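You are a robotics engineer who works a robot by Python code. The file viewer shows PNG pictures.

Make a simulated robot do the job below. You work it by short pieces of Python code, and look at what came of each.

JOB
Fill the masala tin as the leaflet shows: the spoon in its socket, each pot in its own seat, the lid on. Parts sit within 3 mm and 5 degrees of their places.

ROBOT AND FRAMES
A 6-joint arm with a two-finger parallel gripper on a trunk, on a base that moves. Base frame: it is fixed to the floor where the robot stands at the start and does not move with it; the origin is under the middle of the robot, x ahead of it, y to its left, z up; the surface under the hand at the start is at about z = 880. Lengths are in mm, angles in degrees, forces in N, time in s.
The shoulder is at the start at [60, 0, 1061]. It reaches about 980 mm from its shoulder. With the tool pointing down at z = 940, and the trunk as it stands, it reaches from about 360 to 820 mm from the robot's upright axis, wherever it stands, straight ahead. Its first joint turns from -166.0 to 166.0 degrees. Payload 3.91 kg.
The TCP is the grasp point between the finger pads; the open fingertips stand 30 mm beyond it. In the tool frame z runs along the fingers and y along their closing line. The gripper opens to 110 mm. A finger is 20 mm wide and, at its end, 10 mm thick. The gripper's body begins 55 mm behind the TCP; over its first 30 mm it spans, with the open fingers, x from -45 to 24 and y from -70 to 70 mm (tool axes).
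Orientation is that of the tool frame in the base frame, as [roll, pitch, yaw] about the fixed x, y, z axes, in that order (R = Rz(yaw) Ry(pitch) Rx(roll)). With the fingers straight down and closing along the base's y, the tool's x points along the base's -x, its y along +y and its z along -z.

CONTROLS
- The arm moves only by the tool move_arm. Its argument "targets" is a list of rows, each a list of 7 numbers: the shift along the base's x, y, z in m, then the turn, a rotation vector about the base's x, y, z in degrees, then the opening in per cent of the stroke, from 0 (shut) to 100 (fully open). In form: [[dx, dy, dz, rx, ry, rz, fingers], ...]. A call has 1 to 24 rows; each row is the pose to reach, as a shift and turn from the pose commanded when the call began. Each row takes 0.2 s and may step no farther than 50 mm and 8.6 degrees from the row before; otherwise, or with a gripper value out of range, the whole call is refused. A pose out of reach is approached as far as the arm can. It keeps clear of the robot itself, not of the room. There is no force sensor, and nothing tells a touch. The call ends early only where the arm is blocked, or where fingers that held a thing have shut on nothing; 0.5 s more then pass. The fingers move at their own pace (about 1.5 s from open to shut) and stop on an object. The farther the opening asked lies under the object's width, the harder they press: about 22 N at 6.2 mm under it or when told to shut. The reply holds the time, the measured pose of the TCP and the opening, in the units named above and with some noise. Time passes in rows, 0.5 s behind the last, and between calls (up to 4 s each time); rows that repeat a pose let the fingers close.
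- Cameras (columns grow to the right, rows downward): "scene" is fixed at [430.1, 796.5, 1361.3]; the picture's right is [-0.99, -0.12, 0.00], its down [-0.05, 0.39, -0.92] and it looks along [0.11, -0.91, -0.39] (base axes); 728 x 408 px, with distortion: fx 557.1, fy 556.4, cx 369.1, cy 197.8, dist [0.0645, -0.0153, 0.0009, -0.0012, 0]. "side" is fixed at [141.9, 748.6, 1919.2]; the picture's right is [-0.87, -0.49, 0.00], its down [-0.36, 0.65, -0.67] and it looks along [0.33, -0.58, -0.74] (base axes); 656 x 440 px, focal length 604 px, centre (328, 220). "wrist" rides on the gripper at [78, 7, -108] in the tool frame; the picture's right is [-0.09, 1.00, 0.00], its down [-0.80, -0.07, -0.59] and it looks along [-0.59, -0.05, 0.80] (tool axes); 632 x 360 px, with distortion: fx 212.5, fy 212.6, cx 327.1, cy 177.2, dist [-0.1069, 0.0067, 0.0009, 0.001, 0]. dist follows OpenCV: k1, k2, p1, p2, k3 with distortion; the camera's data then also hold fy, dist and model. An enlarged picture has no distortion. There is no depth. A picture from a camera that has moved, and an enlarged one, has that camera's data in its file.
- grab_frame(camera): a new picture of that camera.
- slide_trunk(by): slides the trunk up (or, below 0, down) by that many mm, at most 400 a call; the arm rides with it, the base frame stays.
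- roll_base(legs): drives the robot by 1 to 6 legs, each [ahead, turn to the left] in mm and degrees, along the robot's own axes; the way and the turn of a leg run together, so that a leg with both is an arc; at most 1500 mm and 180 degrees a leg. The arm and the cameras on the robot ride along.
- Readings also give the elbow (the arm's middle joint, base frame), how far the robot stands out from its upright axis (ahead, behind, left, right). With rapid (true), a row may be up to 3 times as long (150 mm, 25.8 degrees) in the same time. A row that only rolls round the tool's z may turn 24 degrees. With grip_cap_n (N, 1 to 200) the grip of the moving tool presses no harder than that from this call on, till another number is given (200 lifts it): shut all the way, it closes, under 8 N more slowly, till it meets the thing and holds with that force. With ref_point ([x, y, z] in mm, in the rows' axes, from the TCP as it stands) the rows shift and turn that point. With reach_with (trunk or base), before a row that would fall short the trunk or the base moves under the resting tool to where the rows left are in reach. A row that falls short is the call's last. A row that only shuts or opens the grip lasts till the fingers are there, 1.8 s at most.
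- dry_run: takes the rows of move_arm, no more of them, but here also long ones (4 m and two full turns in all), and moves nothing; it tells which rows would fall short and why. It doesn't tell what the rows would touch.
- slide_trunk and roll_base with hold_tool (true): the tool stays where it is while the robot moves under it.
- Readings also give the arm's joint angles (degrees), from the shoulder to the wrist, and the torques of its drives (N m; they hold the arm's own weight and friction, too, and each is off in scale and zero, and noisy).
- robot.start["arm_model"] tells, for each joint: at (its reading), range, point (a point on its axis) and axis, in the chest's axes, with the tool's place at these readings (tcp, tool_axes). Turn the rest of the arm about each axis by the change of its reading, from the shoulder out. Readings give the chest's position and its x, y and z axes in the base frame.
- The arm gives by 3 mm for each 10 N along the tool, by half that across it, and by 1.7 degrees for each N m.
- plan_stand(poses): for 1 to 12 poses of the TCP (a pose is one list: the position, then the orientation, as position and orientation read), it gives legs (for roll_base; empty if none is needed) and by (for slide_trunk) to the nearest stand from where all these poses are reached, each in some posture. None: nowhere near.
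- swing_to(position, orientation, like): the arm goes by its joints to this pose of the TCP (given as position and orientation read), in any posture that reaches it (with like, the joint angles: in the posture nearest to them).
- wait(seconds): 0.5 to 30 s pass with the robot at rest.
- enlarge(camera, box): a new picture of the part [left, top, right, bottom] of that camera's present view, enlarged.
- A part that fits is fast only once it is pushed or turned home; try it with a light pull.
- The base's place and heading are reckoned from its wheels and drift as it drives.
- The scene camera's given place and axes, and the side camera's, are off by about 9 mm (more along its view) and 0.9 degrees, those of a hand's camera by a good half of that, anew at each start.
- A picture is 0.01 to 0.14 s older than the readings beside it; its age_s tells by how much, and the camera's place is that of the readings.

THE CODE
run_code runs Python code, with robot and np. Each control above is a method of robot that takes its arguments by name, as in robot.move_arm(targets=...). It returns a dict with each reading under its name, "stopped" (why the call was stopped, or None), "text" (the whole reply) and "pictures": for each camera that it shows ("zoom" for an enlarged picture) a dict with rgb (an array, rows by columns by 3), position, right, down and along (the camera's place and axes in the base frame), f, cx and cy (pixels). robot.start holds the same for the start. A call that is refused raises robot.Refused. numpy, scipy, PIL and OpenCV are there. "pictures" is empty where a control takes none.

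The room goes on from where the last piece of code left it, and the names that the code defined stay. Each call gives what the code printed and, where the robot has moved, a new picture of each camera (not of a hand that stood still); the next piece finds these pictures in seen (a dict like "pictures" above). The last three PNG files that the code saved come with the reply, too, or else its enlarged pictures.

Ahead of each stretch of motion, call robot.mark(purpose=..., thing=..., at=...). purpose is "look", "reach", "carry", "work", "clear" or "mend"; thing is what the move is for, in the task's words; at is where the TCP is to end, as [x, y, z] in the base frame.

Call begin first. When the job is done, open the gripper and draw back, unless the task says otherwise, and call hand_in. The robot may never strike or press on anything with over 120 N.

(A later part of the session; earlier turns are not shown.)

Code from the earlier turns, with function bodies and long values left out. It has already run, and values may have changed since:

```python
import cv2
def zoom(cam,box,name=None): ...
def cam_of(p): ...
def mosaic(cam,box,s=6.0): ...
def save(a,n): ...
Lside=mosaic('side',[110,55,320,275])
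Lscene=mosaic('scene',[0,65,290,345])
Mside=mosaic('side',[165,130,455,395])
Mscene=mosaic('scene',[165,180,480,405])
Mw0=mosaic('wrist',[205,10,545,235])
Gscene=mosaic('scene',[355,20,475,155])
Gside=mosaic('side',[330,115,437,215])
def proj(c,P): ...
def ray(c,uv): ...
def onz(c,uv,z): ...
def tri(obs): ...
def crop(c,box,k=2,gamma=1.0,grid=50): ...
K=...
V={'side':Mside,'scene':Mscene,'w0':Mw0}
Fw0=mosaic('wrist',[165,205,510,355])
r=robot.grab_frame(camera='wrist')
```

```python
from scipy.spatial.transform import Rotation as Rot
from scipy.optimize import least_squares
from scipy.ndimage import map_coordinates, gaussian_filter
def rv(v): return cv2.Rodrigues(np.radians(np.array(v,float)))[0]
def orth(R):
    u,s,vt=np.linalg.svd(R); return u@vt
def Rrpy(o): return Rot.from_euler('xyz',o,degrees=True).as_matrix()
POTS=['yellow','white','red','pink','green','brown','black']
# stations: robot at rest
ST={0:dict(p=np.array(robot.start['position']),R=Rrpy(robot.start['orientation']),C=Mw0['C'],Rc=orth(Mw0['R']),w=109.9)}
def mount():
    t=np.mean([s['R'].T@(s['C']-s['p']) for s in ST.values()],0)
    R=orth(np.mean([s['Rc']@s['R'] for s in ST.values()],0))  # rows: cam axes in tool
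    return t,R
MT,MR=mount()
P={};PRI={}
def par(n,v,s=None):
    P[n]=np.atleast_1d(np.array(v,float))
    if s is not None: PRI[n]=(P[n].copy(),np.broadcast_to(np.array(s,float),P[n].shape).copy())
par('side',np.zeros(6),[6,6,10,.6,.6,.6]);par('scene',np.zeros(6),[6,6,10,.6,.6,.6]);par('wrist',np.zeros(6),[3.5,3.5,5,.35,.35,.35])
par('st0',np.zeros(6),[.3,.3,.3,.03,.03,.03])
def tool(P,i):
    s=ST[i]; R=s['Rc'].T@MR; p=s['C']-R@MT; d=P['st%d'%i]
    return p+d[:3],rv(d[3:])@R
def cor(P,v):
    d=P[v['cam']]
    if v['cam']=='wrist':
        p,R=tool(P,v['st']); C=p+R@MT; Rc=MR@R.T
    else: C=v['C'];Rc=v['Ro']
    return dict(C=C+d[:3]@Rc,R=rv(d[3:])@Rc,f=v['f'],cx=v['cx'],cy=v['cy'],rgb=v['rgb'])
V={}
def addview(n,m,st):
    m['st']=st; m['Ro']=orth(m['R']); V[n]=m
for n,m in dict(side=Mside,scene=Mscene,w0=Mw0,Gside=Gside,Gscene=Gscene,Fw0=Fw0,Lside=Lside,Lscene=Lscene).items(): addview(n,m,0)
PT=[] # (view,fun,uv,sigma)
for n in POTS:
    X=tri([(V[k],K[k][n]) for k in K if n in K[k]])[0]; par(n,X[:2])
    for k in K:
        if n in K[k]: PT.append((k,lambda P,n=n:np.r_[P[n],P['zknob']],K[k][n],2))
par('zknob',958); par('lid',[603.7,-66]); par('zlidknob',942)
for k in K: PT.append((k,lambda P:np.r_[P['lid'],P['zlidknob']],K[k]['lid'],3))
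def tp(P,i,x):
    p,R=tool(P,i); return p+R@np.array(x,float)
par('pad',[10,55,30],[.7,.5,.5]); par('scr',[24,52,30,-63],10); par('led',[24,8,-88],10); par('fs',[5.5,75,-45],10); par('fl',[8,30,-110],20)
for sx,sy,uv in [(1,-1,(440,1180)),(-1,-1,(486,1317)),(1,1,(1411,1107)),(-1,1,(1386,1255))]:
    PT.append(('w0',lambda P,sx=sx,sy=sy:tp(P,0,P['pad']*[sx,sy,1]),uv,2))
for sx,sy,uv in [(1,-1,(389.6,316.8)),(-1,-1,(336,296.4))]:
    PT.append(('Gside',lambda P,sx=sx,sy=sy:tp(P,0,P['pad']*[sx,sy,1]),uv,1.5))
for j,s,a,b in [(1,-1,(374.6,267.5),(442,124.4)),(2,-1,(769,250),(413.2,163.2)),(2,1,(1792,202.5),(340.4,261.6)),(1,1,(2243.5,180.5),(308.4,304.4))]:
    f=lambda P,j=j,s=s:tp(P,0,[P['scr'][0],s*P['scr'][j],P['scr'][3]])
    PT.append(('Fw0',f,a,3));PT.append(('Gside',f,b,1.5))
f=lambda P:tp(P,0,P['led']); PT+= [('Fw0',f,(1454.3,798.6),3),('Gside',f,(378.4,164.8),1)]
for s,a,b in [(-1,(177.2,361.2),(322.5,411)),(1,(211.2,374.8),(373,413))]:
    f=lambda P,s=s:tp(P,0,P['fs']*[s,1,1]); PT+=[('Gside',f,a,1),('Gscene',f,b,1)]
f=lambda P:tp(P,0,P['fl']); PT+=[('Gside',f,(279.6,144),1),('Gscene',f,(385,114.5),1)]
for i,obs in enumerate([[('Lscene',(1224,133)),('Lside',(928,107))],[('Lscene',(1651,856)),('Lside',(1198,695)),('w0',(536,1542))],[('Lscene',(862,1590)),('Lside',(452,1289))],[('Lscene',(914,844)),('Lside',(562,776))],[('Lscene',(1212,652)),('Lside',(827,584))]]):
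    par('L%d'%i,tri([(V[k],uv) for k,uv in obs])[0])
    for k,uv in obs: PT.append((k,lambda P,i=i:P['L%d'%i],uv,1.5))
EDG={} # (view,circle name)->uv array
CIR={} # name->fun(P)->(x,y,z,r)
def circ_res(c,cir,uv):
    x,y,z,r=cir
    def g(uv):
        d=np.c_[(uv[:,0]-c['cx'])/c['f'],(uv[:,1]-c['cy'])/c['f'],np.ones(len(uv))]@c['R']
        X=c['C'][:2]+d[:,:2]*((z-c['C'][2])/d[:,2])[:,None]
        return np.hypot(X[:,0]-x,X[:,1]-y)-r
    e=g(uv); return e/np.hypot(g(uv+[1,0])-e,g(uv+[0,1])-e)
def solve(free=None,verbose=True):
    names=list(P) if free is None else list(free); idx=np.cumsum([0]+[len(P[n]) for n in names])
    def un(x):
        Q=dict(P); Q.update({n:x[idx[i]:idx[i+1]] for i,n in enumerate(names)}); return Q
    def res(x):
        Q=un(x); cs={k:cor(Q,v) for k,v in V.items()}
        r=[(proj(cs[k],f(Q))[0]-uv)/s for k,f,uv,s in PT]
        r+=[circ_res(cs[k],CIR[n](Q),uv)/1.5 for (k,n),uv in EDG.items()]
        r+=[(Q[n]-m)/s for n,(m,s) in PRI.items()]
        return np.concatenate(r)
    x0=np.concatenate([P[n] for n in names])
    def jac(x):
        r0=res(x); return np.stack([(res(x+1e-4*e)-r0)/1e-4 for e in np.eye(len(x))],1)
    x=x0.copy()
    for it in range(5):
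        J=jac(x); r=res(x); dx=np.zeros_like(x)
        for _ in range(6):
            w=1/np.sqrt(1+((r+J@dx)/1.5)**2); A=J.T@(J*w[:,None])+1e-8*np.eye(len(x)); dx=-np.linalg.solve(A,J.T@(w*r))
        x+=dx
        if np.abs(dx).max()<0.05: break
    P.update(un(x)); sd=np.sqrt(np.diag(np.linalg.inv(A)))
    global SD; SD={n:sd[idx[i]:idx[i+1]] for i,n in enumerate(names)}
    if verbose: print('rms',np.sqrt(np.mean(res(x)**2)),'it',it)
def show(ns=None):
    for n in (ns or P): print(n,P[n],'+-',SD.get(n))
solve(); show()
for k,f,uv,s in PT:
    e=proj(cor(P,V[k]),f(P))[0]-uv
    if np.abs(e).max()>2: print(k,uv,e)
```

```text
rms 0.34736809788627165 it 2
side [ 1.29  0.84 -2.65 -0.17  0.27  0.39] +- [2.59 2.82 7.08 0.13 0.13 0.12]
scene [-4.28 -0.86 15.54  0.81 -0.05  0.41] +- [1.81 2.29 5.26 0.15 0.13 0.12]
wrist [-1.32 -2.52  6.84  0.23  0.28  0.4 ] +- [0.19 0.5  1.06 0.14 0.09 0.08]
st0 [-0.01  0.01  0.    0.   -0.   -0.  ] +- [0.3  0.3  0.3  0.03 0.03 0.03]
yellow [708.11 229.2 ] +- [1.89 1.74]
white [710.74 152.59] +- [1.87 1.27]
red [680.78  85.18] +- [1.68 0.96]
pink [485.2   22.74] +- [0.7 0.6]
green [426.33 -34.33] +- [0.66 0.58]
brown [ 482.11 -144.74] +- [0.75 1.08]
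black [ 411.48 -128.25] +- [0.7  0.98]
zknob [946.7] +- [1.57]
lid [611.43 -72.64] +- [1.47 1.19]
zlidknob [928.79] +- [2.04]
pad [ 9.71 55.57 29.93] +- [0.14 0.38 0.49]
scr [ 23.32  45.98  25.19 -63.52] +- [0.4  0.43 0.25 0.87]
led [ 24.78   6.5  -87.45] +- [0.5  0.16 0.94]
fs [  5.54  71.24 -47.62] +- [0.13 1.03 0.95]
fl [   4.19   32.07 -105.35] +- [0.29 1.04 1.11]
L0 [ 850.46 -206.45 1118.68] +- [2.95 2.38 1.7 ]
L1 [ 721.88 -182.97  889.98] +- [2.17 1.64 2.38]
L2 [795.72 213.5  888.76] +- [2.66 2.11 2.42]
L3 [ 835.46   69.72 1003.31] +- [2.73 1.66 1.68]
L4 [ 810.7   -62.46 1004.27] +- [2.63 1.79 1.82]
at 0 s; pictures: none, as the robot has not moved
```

```python
def cs(k): return cor(P,V[k])
def cpts(cir,n=72,a=None):
    x,y,z,r=cir; a=np.linspace(0,2*np.pi,n,endpoint=False) if a is None else a
    return np.c_[x+r*np.cos(a),y+r*np.sin(a),np.full(len(a),z)]
par('pot',[929,30,27.5]) # rim z, r_out, r_in
par('rknob',5)
for n in POTS:
    CIR[n+'_o']=lambda P,n=n:(*P[n],P['pot'][0],P['pot'][1])
    CIR[n+'_i']=lambda P,n=n:(*P[n],P['pot'][0],P['pot'][2])
    CIR[n+'_k']=lambda P,n=n:(*P[n],P['zknob'][0],P['rknob'][0])
par('tin',[530,190,965,105,102]); par('lidr',[908,108,88])
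CIR['tin_o']=lambda P:tuple(P['tin'][:4]); CIR['tin_i']=lambda P:(*P['tin'][:3],P['tin'][4])
CIR['lid_o']=lambda P:(*P['lid'],*P['lidr'][:2]); CIR['lid_i']=lambda P:(*P['lid'],P['lidr'][0],P['lidr'][2])
par('seat',[890,67,10,33.3,31.3]) # z, pitch, angle, r_out, r_in
def seatxy(P,i):
    if i==6: return P['tin'][:2].copy()
    a=np.radians(P['seat'][2]+60*i); return P['tin'][:2]+P['seat'][1]*np.array([np.cos(a),np.sin(a)])
for i in range(7):
    CIR['s%d_o'%i]=lambda P,i=i:(*seatxy(P,i),P['seat'][0],P['seat'][3])
    CIR['s%d_i'%i]=lambda P,i=i:(*seatxy(P,i),P['seat'][0],P['seat'][4])
A=lambda l:np.array(l,float)
EDG.clear()
EDG['side','tin_o']=A([(478,1000),(1073,990),(780,749),(770,1240)])
EDG['scene','tin_o']=A([(634,720),(1543,700),(1100,448),(1085,965)])
EDG['w0','tin_o']=A([(2290,850),(2020,613),(1392,1160)])
EDG['side','lid_o']=A([(706,500),(1229,495),(970,306),(968,690)])
EDG['scene','lid_o']=A([(618,335),(1306,315),(975,164)])
EDG['w0','lid_o']=A([(459,1240),(1089,1280),(760,998),(790,1531)])
EDG['w0','green_o']=A([(689,635),(947,640),(813,490),(822,786)])
EDG['side','green_o']=A([(1289,692),(1446,695),(1366,635),(1368,752)])
EDG['scene','green_o']=A([(1501,324),(1706,332),(1605,376)])
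EDG['side','s6_o']=A([(694,1085),(872,1082),(785,1008),(780,1159)])
EDG['scene','s6_o']=A([(954,905),(1231,895),(1100,816)])
EDG['w0','s6_o']=A([(1570,1020),(1807,950),(1730,879),(1650,1090)])
solve(['tin','lidr','pot','seat']); show(['tin','lidr','pot','seat'])
for uv in [(729,944),(902,969),(604,1058)]:
    d=onz(cs('side'),uv,P['seat'][0])[:2]-P['tin'][:2]; print(np.hypot(*d),np.degrees(np.arctan2(d[1],d[0])))
```

```text
rms 0.5140636906383024 it 2
tin [532.32 190.57 957.22  95.7  102.  ] +- [    0.12     0.14     0.22     0.13 10000.  ]
lidr [903.45 100.06  88.  ] +- [    0.34     0.17 10000.  ]
pot [930.63  27.78  27.5 ] +- [    0.38     0.12 10000.  ]
seat [899.12  67.    10.    30.05  31.3 ] +- [    0.3  10000.   10000.       0.14 10000.  ]
60.51935921543901 -40.61118529979206
60.9441615824271 -100.67901671265773
61.16120611189874 20.327275384527383
at 0 s; pictures: none, as the robot has not moved
```

```python
P['tin'][4]=93.3; P['lidr'][2]=82; P['pot'][2]=25.5; P['seat'][1]=60.9; P['seat'][2]=19.7; P['seat'][4]=28.4
GRAY={}
def gray(k):
    if k not in GRAY: GRAY[k]=gaussian_filter(V[k]['rgb'].astype(np.float32),(0.8,0.8,0))
    return GRAY[k]
def edges(k,name,pol=0,w=4,n=60,part='all',thr=3.0,keep=None,ch=None):
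    c=cs(k); cir=np.array(CIR[name](P)); X=cpts(cir,n); uv=proj(c,X)
    a=np.linspace(0,2*np.pi,n,endpoint=False)
    t=proj(c,cpts(cir,a=a+1e-3))-uv; t/=np.linalg.norm(t,axis=1)[:,None]; N=np.c_[t[:,1],-t[:,0]]
    o=proj(c,cpts(cir+[0,0,0,.1],n))-uv; N*=np.sign((N*o).sum(1))[:,None]
    toc=c['C'][:2]-X[:,:2]; facing=(toc*np.c_[np.cos(a),np.sin(a)]).sum(1)/np.linalg.norm(toc,axis=1)
    G=gray(k); out=[]; s=np.arange(-w-1,w+1.01,0.25)
    for i in range(n):
        if part=='far' and facing[i]>0.05: continue
        if part=='near' and facing[i]<-0.05: continue
        if keep is not None and not keep(uv[i],X[i],c): continue
        if ((X[i]-c['C'])@c['R'][2])<=0: continue
        q=uv[i]+s[:,None]*N[i]
        if q.min()<3 or q[:,0].max()>G.shape[1]-3 or q[:,1].max()>G.shape[0]-3: continue
        pr=np.stack([map_coordinates(G[...,j],[q[:,1]-.5,q[:,0]-.5],order=1) for j in range(3)],1)
        if pr.sum(1).min()<1: continue
        g=(pr[4:]-pr[:-4]); sm=s[2:-2]
        g=np.linalg.norm(g,axis=1)/1.73 if pol==0 else pol*(g.mean(1) if ch is None else g[:,ch])
        j=np.argmax(g)
        if g[j]<thr or j<2 or j>len(g)-3: continue
        lo,hi=max(0,j-5),min(len(g),j+6); ww=np.maximum(g[lo:hi]-0.6*g[j],0)
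        out.append(uv[i]+N[i]*(ww@sm[lo:hi])/ww.sum())
    if len(out)>=4: EDG[k,name]=np.array(out)
    else: EDG.pop((k,name),None)
def in_tin(uv,X,c):
    d=onz(c,uv,P['tin'][2])[:2]-P['tin'][:2]; return np.hypot(*d)<P['tin'][4]-2.5
def not_tin(uv,X,c):
    d=onz(c,uv,P['tin'][2])[:2]-P['tin'][:2]; return np.hypot(*d)>P['tin'][3]+2.5
def hand_free(st):
    def f(uv,X,c):
        p,R=tool(P,st); w=ST[st]['w']/2
        q=(c['C']+np.linspace(0,1,400)[:,None]*(X-c['C'])-p)@R
        fin=(abs(q[:,0])<12)&(abs(q[:,1])>w-1.5)&(abs(q[:,1])<w+np.where(q[:,2]>8,12,19))&(q[:,2]<32)&(q[:,2]>-70)
        body=(q[:,0]<25)&(q[:,0]>-46)&(abs(q[:,1])<58)&(q[:,2]<-53)&(q[:,2]>-300)
        return not (fin|body).any()
    return f
def both(*fs): return lambda *a: all(f(*a) for f in fs)
def overlay(k,names,box=None,sc=1,pts=True,gamma=0.8,extra=None):
    c=cs(k); box=box or [0,0,c['rgb'].shape[1],c['rgb'].shape[0]]; box=[max(0,int(b)) for b in box]
    a=crop(c,box,sc,gamma,100)
    for n in names:
        cir=CIR[n](P) if isinstance(n,str) else n
        for u in (proj(c,cpts(cir,int(np.clip(cir[3]*5,24,240))))-box[:2])*sc:
            if abs(u).max()<1e4: cv2.circle(a,(int(u[0]),int(u[1])),1,(255,0,255),-1)
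        if pts and isinstance(n,str) and (k,n) in EDG:
            for u in (EDG[k,n]-box[:2])*sc: cv2.circle(a,(int(u[0]),int(u[1])),1,(0,255,255),-1)
    if extra is not None:
        for u in (proj(c,extra)-box[:2])*sc: cv2.circle(a,(int(u[0]),int(u[1])),1,(0,255,0),-1)
    return a
def all_edges(k,w,pots=POTS,seats=range(7),lid=True):
    hf=hand_free(V[k]['st'])
    for n in pots:
        if n!='white':
            edges(k,n+'_i',+1,w,36,keep=both(hf,not_tin),ch=2,thr=8)
        edges(k,n+'_o',-1,w,36,part='far',keep=both(hf,not_tin),thr=8)
    edges(k,'tin_o',-1,w,90,part='far',keep=hf,thr=6); edges(k,'tin_i',0,min(w,3),90,part='near',keep=hf,thr=4)
    if lid:
        edges(k,'lid_o',-1,w,60,keep=both(hf,not_tin),thr=10); edges(k,'lid_i',1,w,60,part='near',keep=both(hf,not_tin),thr=10)
    for i in seats:
        edges(k,'s%d_i'%i,0,min(w,2.5),30,keep=both(hf,in_tin),thr=4); edges(k,'s%d_o'%i,0,min(w,2.5),30,keep=both(hf,in_tin),thr=4)
EDG.clear()
import time;t0=time.time()
for w in (5,3):
    for k in ('side','scene','w0'): all_edges(k,w)
    solve()
print(time.time()-t0); show()
save(overlay('side',list(CIR),[150,280,1650,1400]),'a.png');save(overlay('scene',list(CIR),[50,50,1800,1100]),'b.png');save(overlay('w0',list(CIR),[900,500,2350,1650]),'c.png')
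```

```text
rms 0.6365873130372962 it 1
rms 0.5353801133202015 it 1
3.518329620361328
side [ 0.69 -3.85 -1.63  0.05  0.23  0.42] +- [1.47 0.96 7.   0.03 0.07 0.07]
scene [-4.27 -4.7  16.62  1.02 -0.08  0.53] +- [1.23 0.96 5.04 0.02 0.08 0.04]
wrist [-1.57 -1.87  6.13  0.01  0.15  0.35] +- [0.14 0.35 1.01 0.04 0.06 0.07]
st0 [-0.01  0.02 -0.01  0.03 -0.   -0.  ] +- [0.3  0.3  0.3  0.03 0.03 0.03]
yellow [707.   229.77] +- [1.55 1.6 ]
white [709.61 153.07] +- [1.56 1.18]
red [679.75  86.  ] +- [1.37 0.8 ]
pink [484.35  23.48] +- [0.37 0.41]
green [425.41 -33.46] +- [0.42 0.36]
brown [ 481.08 -143.34] +- [0.47 0.87]
black [ 410.64 -127.04] +- [0.52 0.79]
zknob [947.79] +- [1.31]
lid [610.25 -71.55] +- [1.   0.53]
zlidknob [929.37] +- [1.59]
pad [ 9.73 55.84 29.98] +- [0.14 0.36 0.49]
scr [ 23.2   46.1   25.25 -64.13] +- [0.3  0.36 0.22 0.79]
led [ 24.44   6.34 -88.12] +- [0.39 0.14 0.89]
fs [  5.53  71.59 -48.59] +- [0.13 0.63 0.76]
fl [   4.03   32.31 -106.04] +- [0.24 0.63 1.01]
L0 [ 849.37 -205.34 1117.94] +- [2.59 1.94 1.  ]
L1 [ 720.6  -181.68  889.81] +- [1.77 1.34 1.76]
L2 [793.69 214.8  890.67] +- [2.21 1.91 1.96]
L3 [ 833.79   70.89 1004.07] +- [2.43 1.45 1.32]
L4 [ 809.26  -61.12 1004.53] +- [2.31 1.51 1.34]
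pot [931.46  27.77  25.44] +- [1.39 0.17 0.16]
rknob [5.] +- [10000.]
tin [531.3  191.15 958.82  95.63  92.76] +- [0.58 1.31 1.25 0.59 0.57]
lidr [903.74  99.92  82.22] +- [1.54 0.61 0.51]
seat [900.54  61.04  19.62  30.26  28.81] +- [1.55 0.38 0.09 0.19 0.18]
at 0 s; pictures: a.png, b.png, c.png
```

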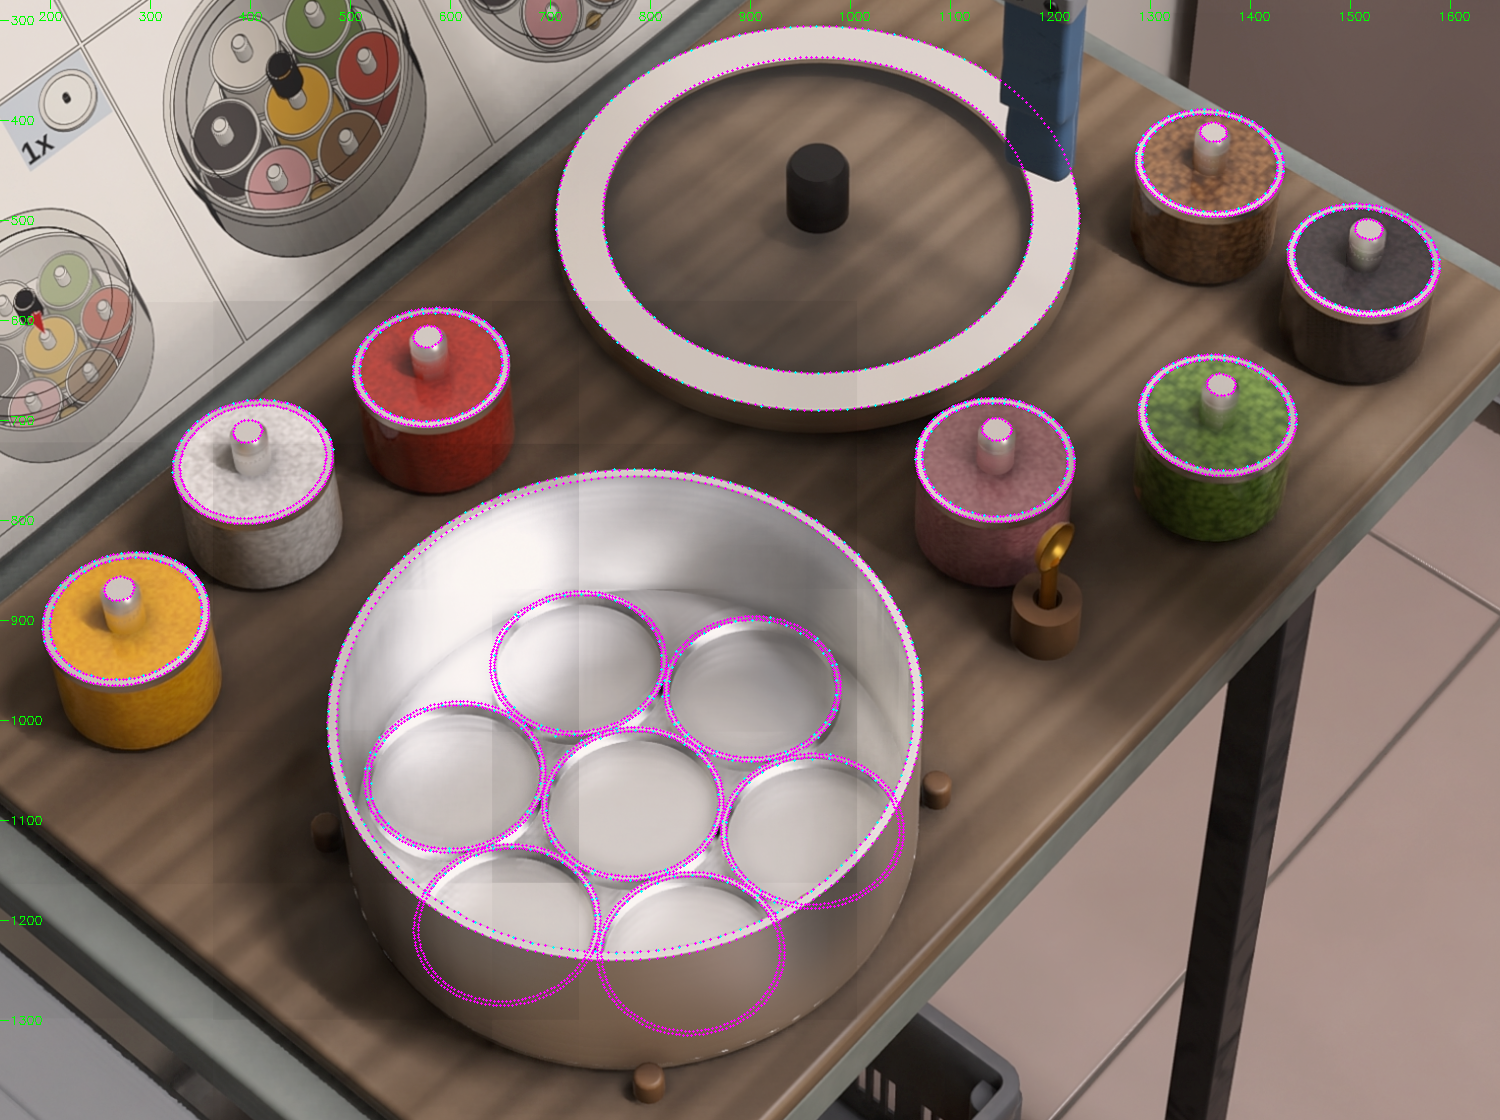

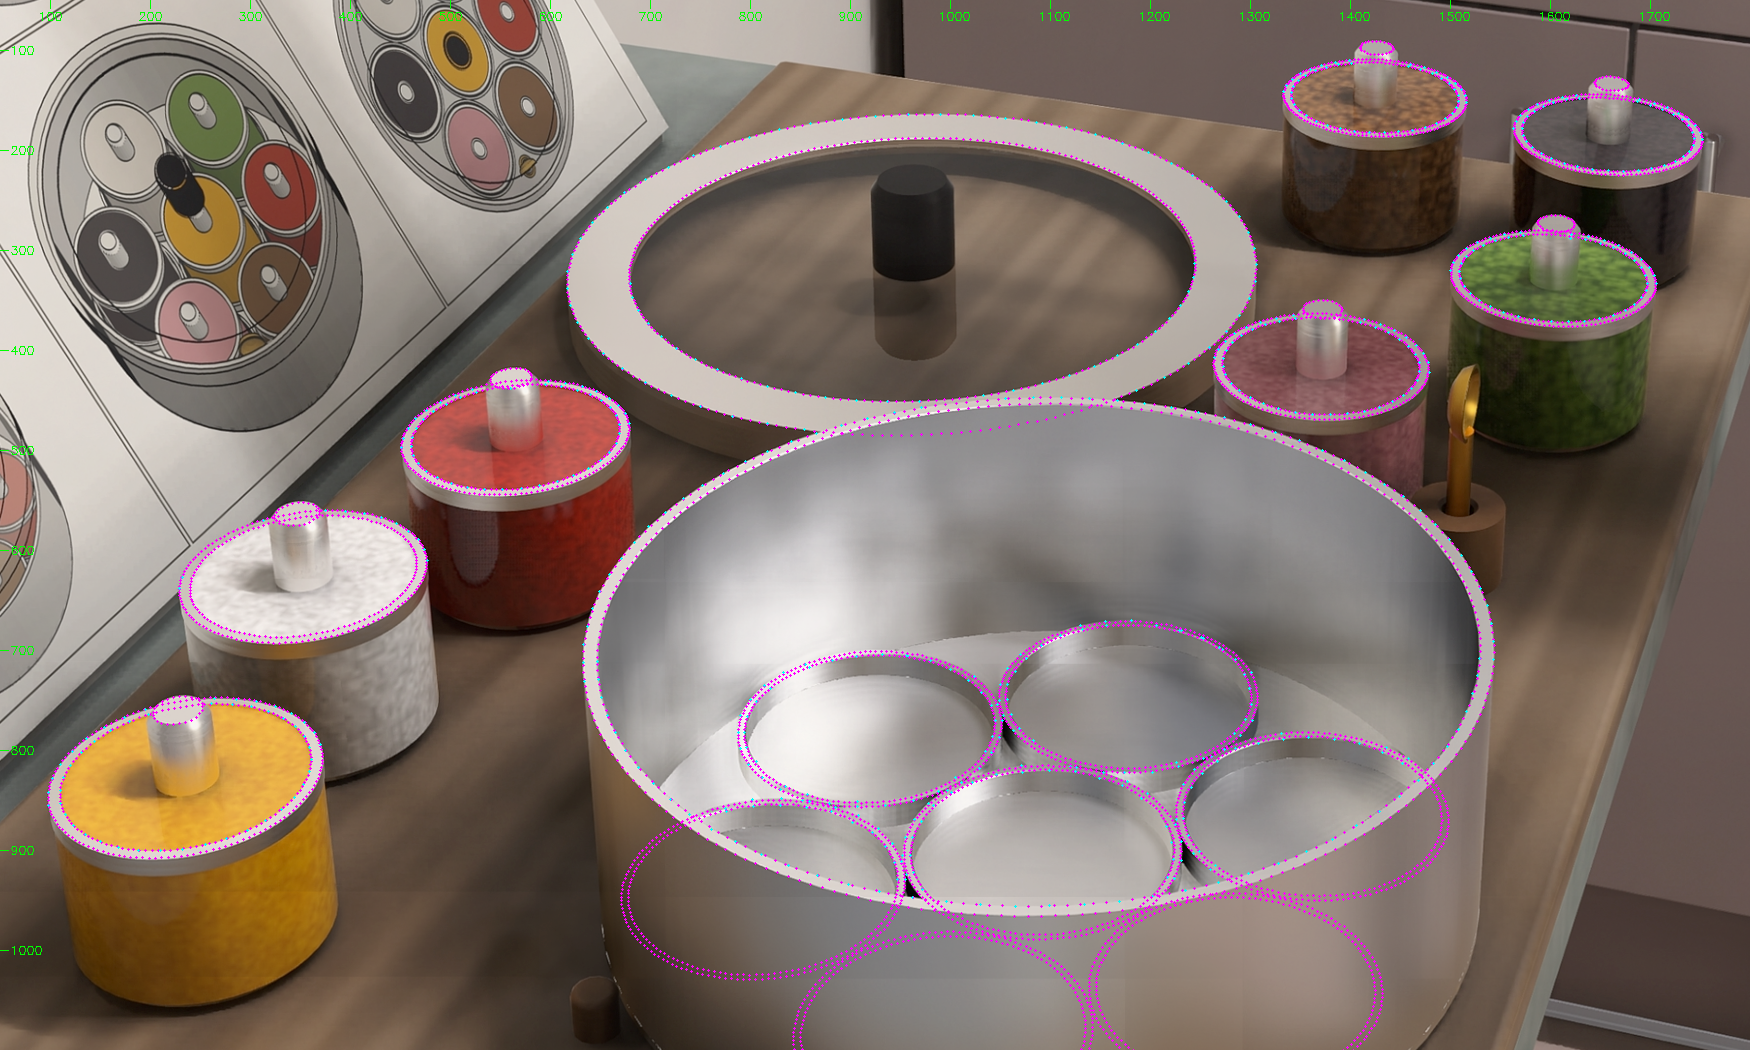

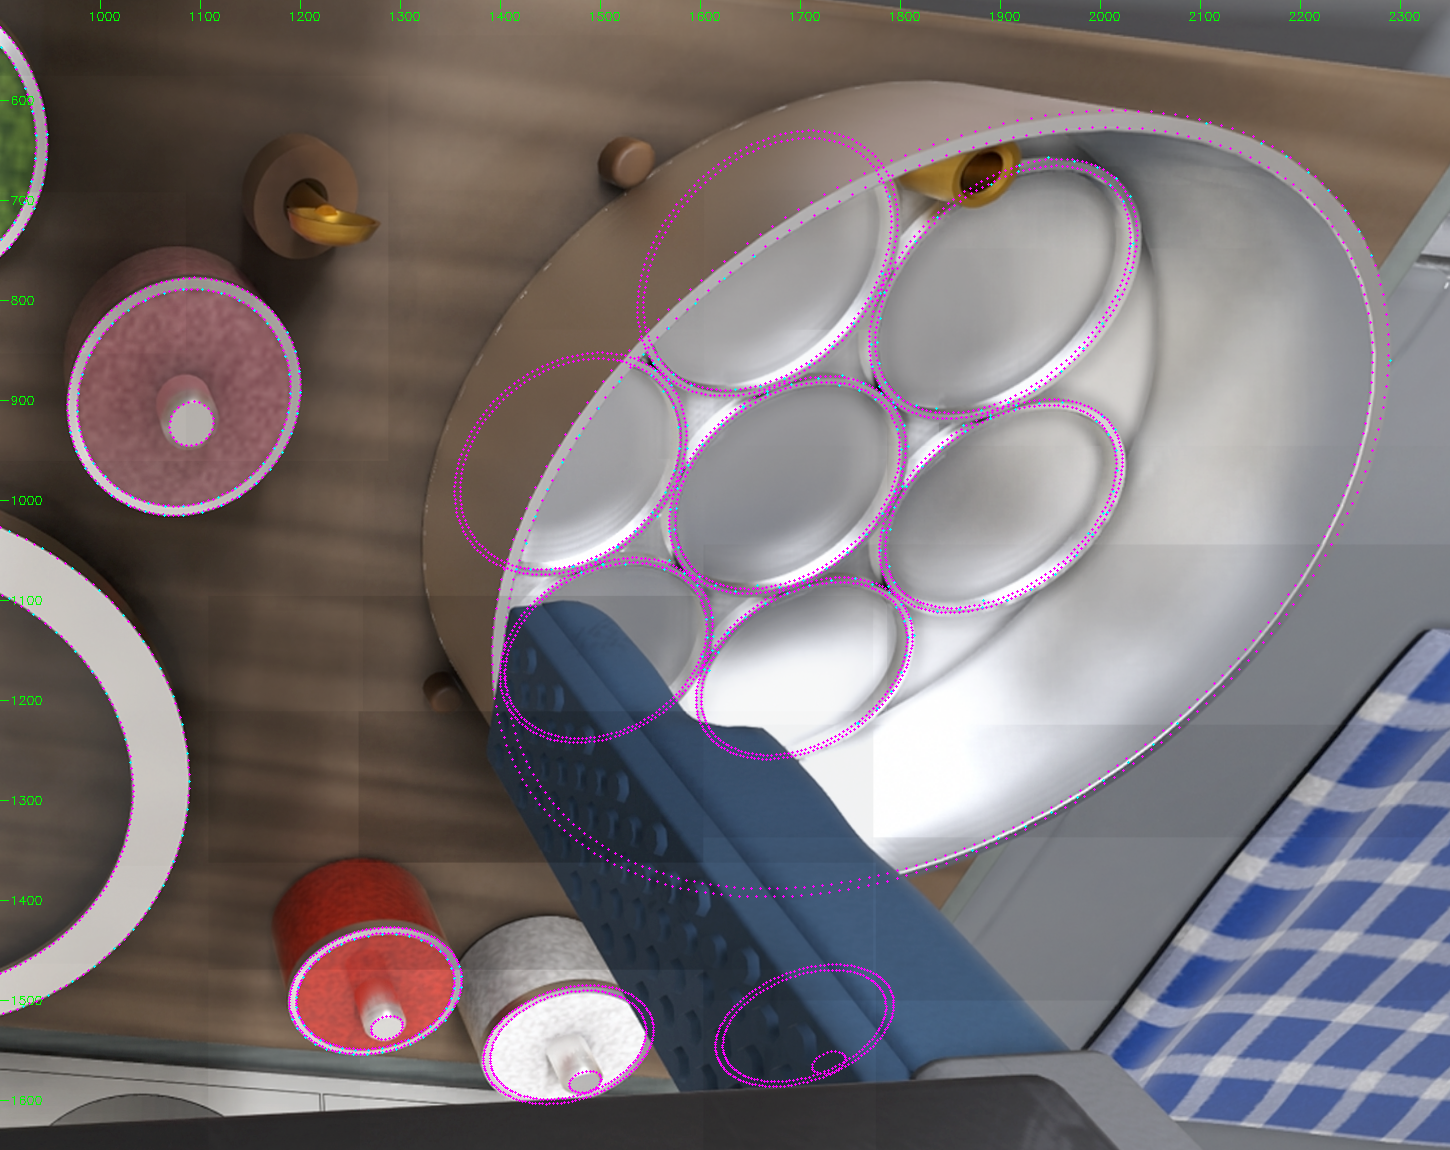

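```python
c=cs('w0'); a=np.radians(P['seat'][2]+150); u=np.array([np.cos(a),np.sin(a),0]); nrm=np.array([-u[1],u[0],0])
d=ray(c,(1881.5,672.5)); T=np.r_[P['tin'][:2],0]; X=c['C']+d*((T-c['C'])@nrm)/(d@nrm); print('socket',X,(X-T)@u)
for uv in [(1860,682),(1903,662),(1890,651),(1872,694),(1872,707),(1920,657),(1850,685)]: print(np.linalg.norm(onz(c,uv,X[2])-X))
SOCK0=X
# board height from pot / tin bottoms
def z_of(k,xy,r,uv):
    zz=np.arange(870,960,0.05); c=cs(k); e=[np.hypot(*(onz(c,uv,z)[:2]-xy))-r for z in zz]
    e=np.array(e); return zz[np.where(np.diff(np.sign(e)))[0]]
print('tin bottom',z_of('scene',P['tin'][:2],P['tin'][3],(1090,1238)),z_of('side',P['tin'][:2],P['tin'][3],(760,1348)))
print('pot bottom',z_of('scene',P['yellow'],27.5,(235,1053)),z_of('scene',P['green'],27.5,(1600,499)))
print('floor',z_of('scene',P['tin'][:2],28.8,(1095,840)),z_of('scene',seatxy(P,5),28.8,(925,725)))
print('lid bottom',z_of('side',P['lid'],100,(968,713)))
save(crop(Mscene,[1420,380,1600,660],4,0.6,20),'a.png');save(crop(Mside,[1130,770,1270,960],6,0.6,20),'b.png');save(crop(Mw0,[1120,610,1310,790],5,0.6,20),'c.png')
```

```text
socket [452.94 205.51 916.4 ] 79.66616671829598
4.441610848733555
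4.413996765505663
4.282925002770843
4.362890653312384
7.107845595357273
7.871481050401932
6.517690015433773
tin bottom [893.55] [893.75]
pot bottom [894.2] [893.6]
floor [894.95 937.7 ] [894.8 934.5]
lid bottom [890.8]
at 0 s; pictures: a.png, b.png, c.png
```

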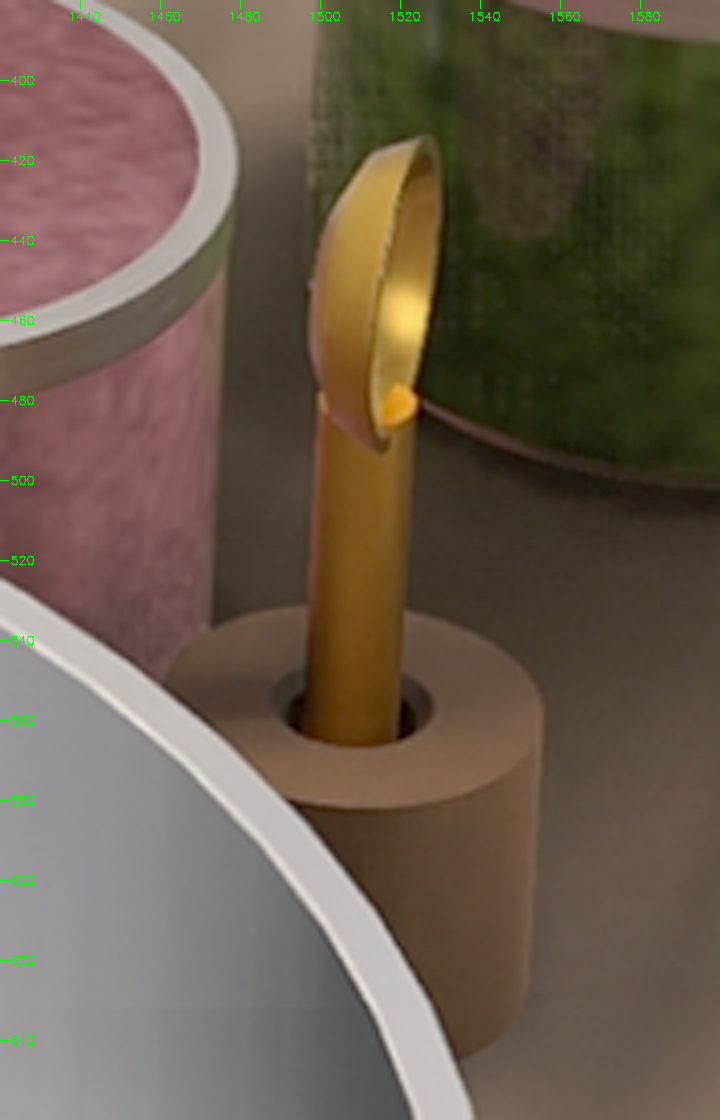

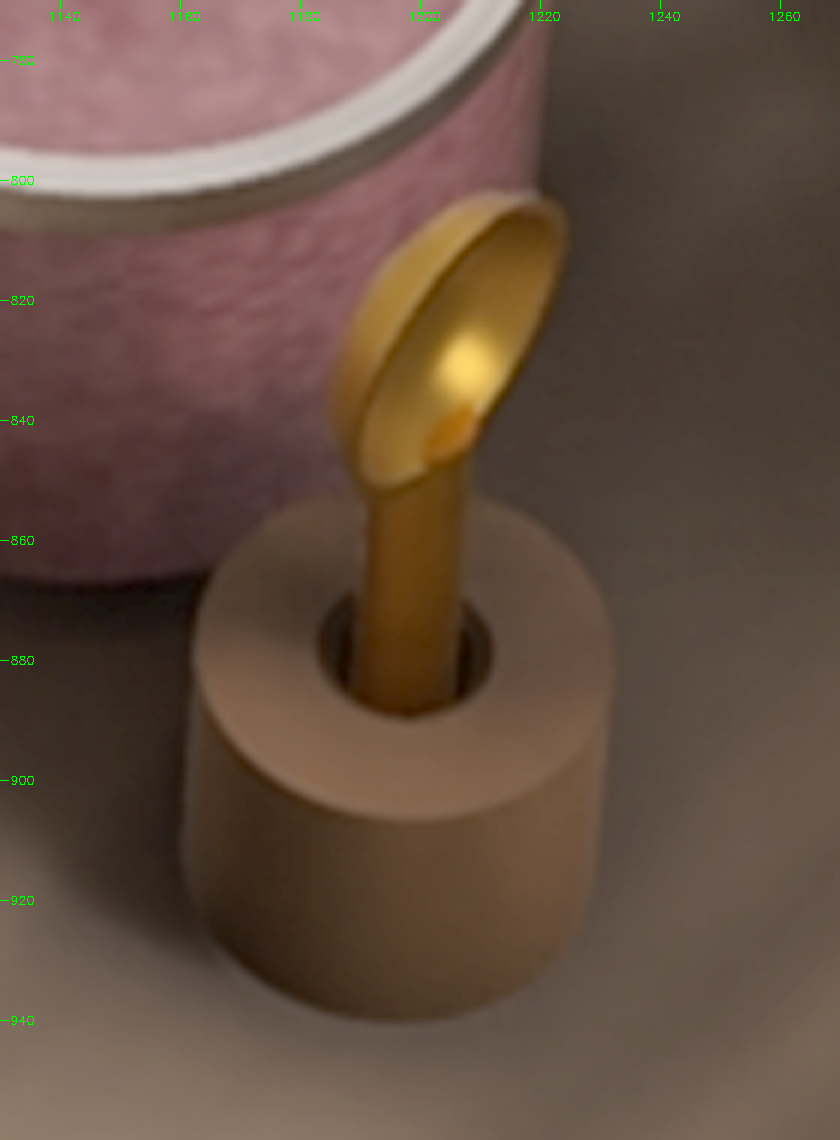

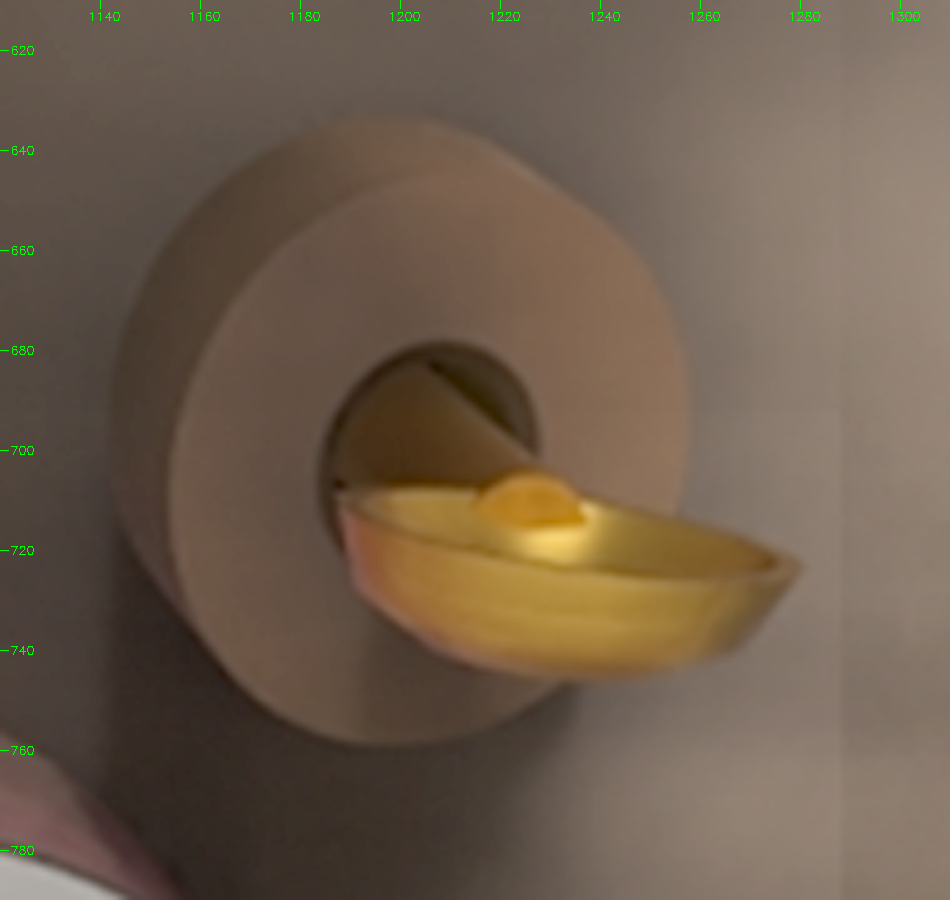

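```python
rim={'scene':A([(425,135),(441,170),(440,230),(432,310),(418,395),(385,452),(370,415),(375,330),(388,240),(405,170)])/4+[1420,380],
'side':A([(545,197),(567,235),(550,310),(510,390),(470,445),(385,497),(358,460),(380,370),(430,285),(490,222)])/6+[1130,770],
'w0':A([(338,497),(420,485),(620,502),(740,535),(803,567),(720,584),(600,575),(480,555),(390,528)])/5+[1120,610]}
def bowlpts(x,n=720):
    t=np.linspace(0,2*np.pi,n); a=np.radians(x[3]); tang=np.array([-np.sin(a),np.cos(a),0])
    return x[:3]+np.outer(np.cos(t),tang*x[4])+np.outer(np.sin(t),[0,0,x[5]])
def rr(x):
    X=bowlpts(x,3000); return np.concatenate([np.linalg.norm(proj(cs(k),X)[None]-uv[:,None],axis=2).min(1) for k,uv in rim.items()])
X0=tri([(cs(k),uv.mean(0)) for k,uv in rim.items()])[0]
s=least_squares(rr,np.r_[X0,180,10,8]); BOWL=s.x; print('bowl',BOWL,np.abs(s.fun).max())
print('holder top',tri([(cs('scene'),A((354,705))/4+[1420,380]),(cs('side'),A((405,648))/6+[1130,770]),(cs('w0'),A((430,463))/5+[1120,610])]))
print('stem top',tri([(cs('scene'),A((368,402))/4+[1420,380]),(cs('side'),A((424,422))/6+[1130,770])]))
c=cs('scene'); dist=(X0-c['C'])@c['R'][2]; print('mm/px',dist/c['f'],'stem',98/4*dist/c['f'],'hole',162/4*dist/c['f'])
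for uv in [(312,320),(366,460),(351,720)]:
    d=ray(c,A(uv)/4+[1420,380]); print(c['C']+d*(BOWL[1]-c['C'][1])/d[1])
for n,wpx in [('yellow',67),('green',48)]:
    print('knob dia',wpx*((np.r_[P[n],940]-c['C'])@c['R'][2])/c['f'])
print('lid knob',83*((np.r_[P['lid'],920]-c['C'])@c['R'][2])/c['f'])
# finger profile on plane tool x=+9
c=cs('w0'); p,R=tool(P,0)
for uv in [(1411,1107),(1443,1104),(1480,1102),(1512,1120),(1552,1165),(1586,1214),(1620,1226),(1662,1228),(1720,1290),(1770,1345),(1800,1375),(1900,1480),(1968,1548)]:
    d=ray(c,uv)@R; o=(c['C']-p)@R; print(uv,o+d*(9-o[0])/d[0])
```

```text
bowl [444.78  54.37 940.96 169.31   9.87  10.19] 1.5656423697751665
holder top (array([446.76,  54.28, 911.  ]), [0.18494142327215776, 0.11332391118973917, 0.12870556568247696])
stem top (array([446.67,  54.38, 932.93]), [0.05940315348806262, 0.059403153488047145])
mm/px 0.24820974319214423 stem 6.081138708207533 hole 10.052494599281841
[450.44  54.37 938.55]
[446.65  54.37 928.78]
[446.75  54.37 909.81]
knob dia 14.009473171037278
knob dia 13.034457508187016
lid knob 24.0822838555704
(1411, 1107) [ 9.   56.64 31.31]
(1443, 1104) [ 9.   60.25 31.45]
(1480, 1102) [ 9.   64.28 31.24]
(1512, 1120) [ 9.   65.96 26.27]
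(1552, 1165) [ 9.   66.01 15.59]
(1586, 1214) [ 9.   65.21  5.49]
(1620, 1226) [ 9.   67.27  2.88]
(1662, 1228) [ 9.   70.74  2.  ]
(1720, 1290) [ 9.   70.68 -8.78]
(1770, 1345) [  9.    70.53 -17.11]
(1800, 1375) [  9.    70.65 -21.27]
(1900, 1480) [  9.    70.7  -33.91]
(1968, 1548) [  9.    70.92 -40.84]
at 0 s; pictures: none, as the robot has not moved
```

```python
CMD=dict(p=np.array([465.4,-16.2,1141.8]),yaw=0.0,w=110.0)
def path(pts,rad=35):
    pts=[A(p) for p in pts]; out=[pts[0]]
    for i in range(1,len(pts)-1):
        a,b,c=pts[i-1:i+2]; la,lc=np.linalg.norm(a-b),np.linalg.norm(c-b)
        ra=min(rad,la*(0.5 if i>1 else 0.9)); rc=min(rad,lc*(0.5 if i<len(pts)-2 else 0.9))
        s,e=b+(a-b)/la*ra,b+(c-b)/lc*rc
        out+=[(1-t)**2*s+2*t*(1-t)*b+t*t*e for t in np.linspace(0,1,20)]
    out.append(pts[-1]); out=np.array(out); return out,np.r_[0,np.cumsum(np.linalg.norm(np.diff(out,axis=0),axis=1))]
def seg(p0,y0,w0,wps,yaw=None,w=None,v=200,rad=35,nmin=3,wspan=(0,1),yspan=(0,1)):
    yaw=y0 if yaw is None else yaw; w=w0 if w is None else w
    X,s=path([p0]+list(wps),rad); L=s[-1]
    n=max(nmin,int(np.ceil(1.5*L/v/0.2)),int(np.ceil(1.5*abs(yaw-y0)/8.0/(yspan[1]-yspan[0]))))
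    rows=[]
    for t in np.arange(1,n+1)/n:
        u=t*t*(3-2*t); p=np.array([np.interp(u*L,s,X[:,j]) for j in range(3)])
        uy=np.clip((u-yspan[0])/(yspan[1]-yspan[0]),0,1); uw=np.clip((t-wspan[0])/(wspan[1]-wspan[0]),0,1)
        rows.append((p,y0+(yaw-y0)*uy,w0+(w-w0)*uw))
    return rows
def run(rows,dry=False,**kw):
    T=[[*((p-CMD['p'])/1000),0,0,y-CMD['yaw'],float(np.clip(w/1.1,0,100))] for p,y,w in rows]
    T=[[float(x) for x in t] for t in T]
    if dry: print(len(T),robot.dry_run(targets=T)['text']); return
    r=robot.move_arm(targets=T,**kw)
    CMD.update(p=A(rows[-1][0]),yaw=rows[-1][1],w=rows[-1][2])
    global LAST; LAST=r
    print(len(T),'rows; t',r['time_s'],'stopped',r['stopped'],'cmd',CMD['p'],CMD['yaw'],'pos',r['position'],r['orientation'],'w',r['width'],'tq',r['joint torques'])
    if r['stopped']: print(r['text'])
    return r
def go(wps,yaw=None,w=None,dry=False,cap=None,**kw):
    return run(seg(CMD['p'],CMD['yaw'],CMD['w'],wps,yaw,w,**kw),dry,**({'grip_cap_n':cap} if cap else {}))
ua=np.radians(169.4); U=np.array([np.cos(ua),np.sin(ua),0])
G=BOWL[:3]-5.0*U; pre=np.r_[G[:2],1000]
go([[*G[:2],1060],pre],-10.6,34,dry=True)
robot.mark(purpose='reach',thing='spoon',at=[float(G[0]),float(G[1]),965.0])
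r=go([[*G[:2],1060],pre],-10.6,34,v=150,rad=50,wspan=(0,0.7)); print(r['text'])
```

```text
7 every row is in reach
9 rows; t 2.3 stopped None cmd [ 449.69   53.45 1000.  ] -10.6 pos [449.7, 53.8, 999.9] [-179.8, -0.1, 169.5] w 34.1 tq [0.94, -19.06, -0.65, -8.71, 0.0, -0.08, -0.16]
time_s: 2.3
position: [449.7, 53.8, 999.9]
orientation: [-179.8, -0.1, 169.5]
width: 34.1
joint angles: [-7.9, 10.6, 0.0, 125.8, -0.3, 43.7, 18.6]
joint torques: [0.94, -19.06, -0.65, -8.71, 0.0, -0.08, -0.16]
elbow: [172.7, 14.2, 1447.6]
joints allow a turn about the tool's z of: [150.0, -190.0]
trunk travel left (down, up): [-486.0, 124.0]
robot x, y, heading: [3.0, -1.3, 0.2]
stands out: [501.0, 260.0, 263.0, 263.0]
chest position: [0.9, 1.2, 1060.4]
chest axes: [[1.0, 0.0, 0.0], [0.0, 1.0, 0.0], [0.0, 0.0, 1.0]]
at 2 s; pictures: scene, wrist, side
```

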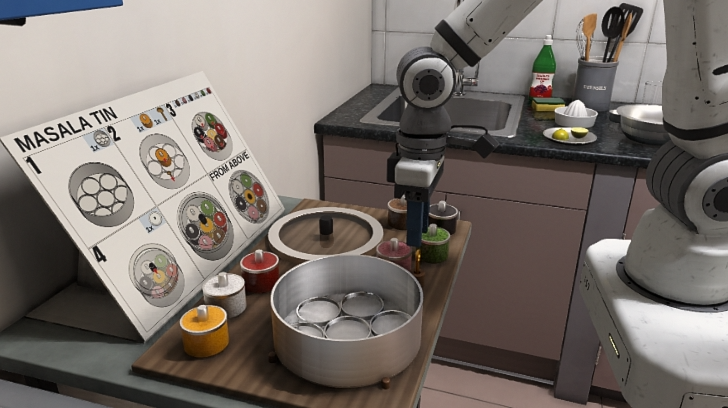

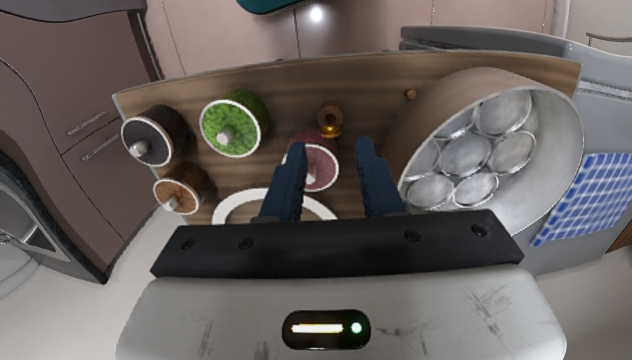

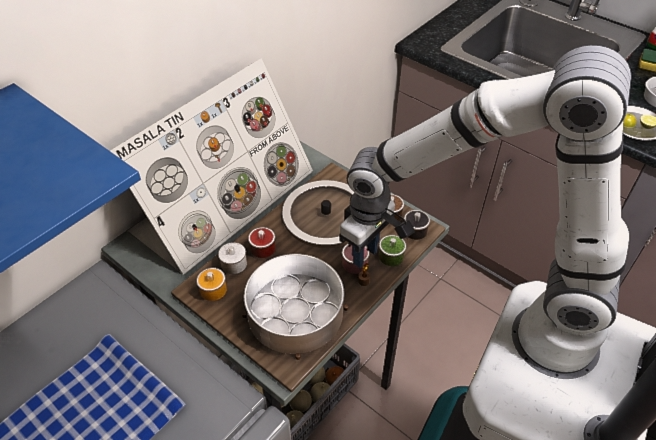

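```python
def station(box=[135,60,565,240],s=4.0):
    i=max(ST)+1; m=mosaic('wrist',box,s)
    ST[i]=dict(p=A(LAST['position']),R=Rrpy(LAST['orientation']),C=m['C'],Rc=orth(m['R']),w=LAST['width'],cmd=CMD['p'].copy())
    par('st%d'%i,np.zeros(6),[.3,.3,.3,.05,.05,.05]); addview('w%d'%i,m,i)
    s=ST[i]; print('st',i,'mount',s['R'].T@(s['C']-s['p']),np.degrees(Rot.from_matrix(s['Rc']@s['R']@MR.T).as_rotvec()))
    return i
print(MT)
i=station()
addview('Gscene1',mosaic('scene',[360,150,478,290]),1); addview('Gside1',mosaic('side',[320,195,425,290]),1)
save(overlay('w1',list(CIR),None,0.7),'a.png')
ex=A([tp(P,1,[s*P['fs'][0],P['fs'][1]-(109.9-34.1)/2,P['fs'][2]]) for s in (-1,1)]+[tp(P,1,P['fl']),tp(P,1,P['led'])])
save(overlay('Gscene1',[],[150,0,550,800],2,extra=ex),'b.png'); save(overlay('Gside1',[],[80,0,480,560],2.5,extra=ex),'c.png')
print(proj(cs('Gscene1'),ex),proj(cs('Gside1'),ex))
```

```text
[  77.6    6.4 -109.4]
st 1 mount [  79.23    6.83 -109.79] [ 0.21 -0.14  0.02]
[[307.93 284.12]
 [355.68 290.56]
 [362.73  48.5 ]
 [472.11  95.27]] [[202.38 278.73]
 [230.09 296.27]
 [236.54 169.79]
 [338.99 192.14]]
at 2 s; pictures: a.png, b.png, c.png
```

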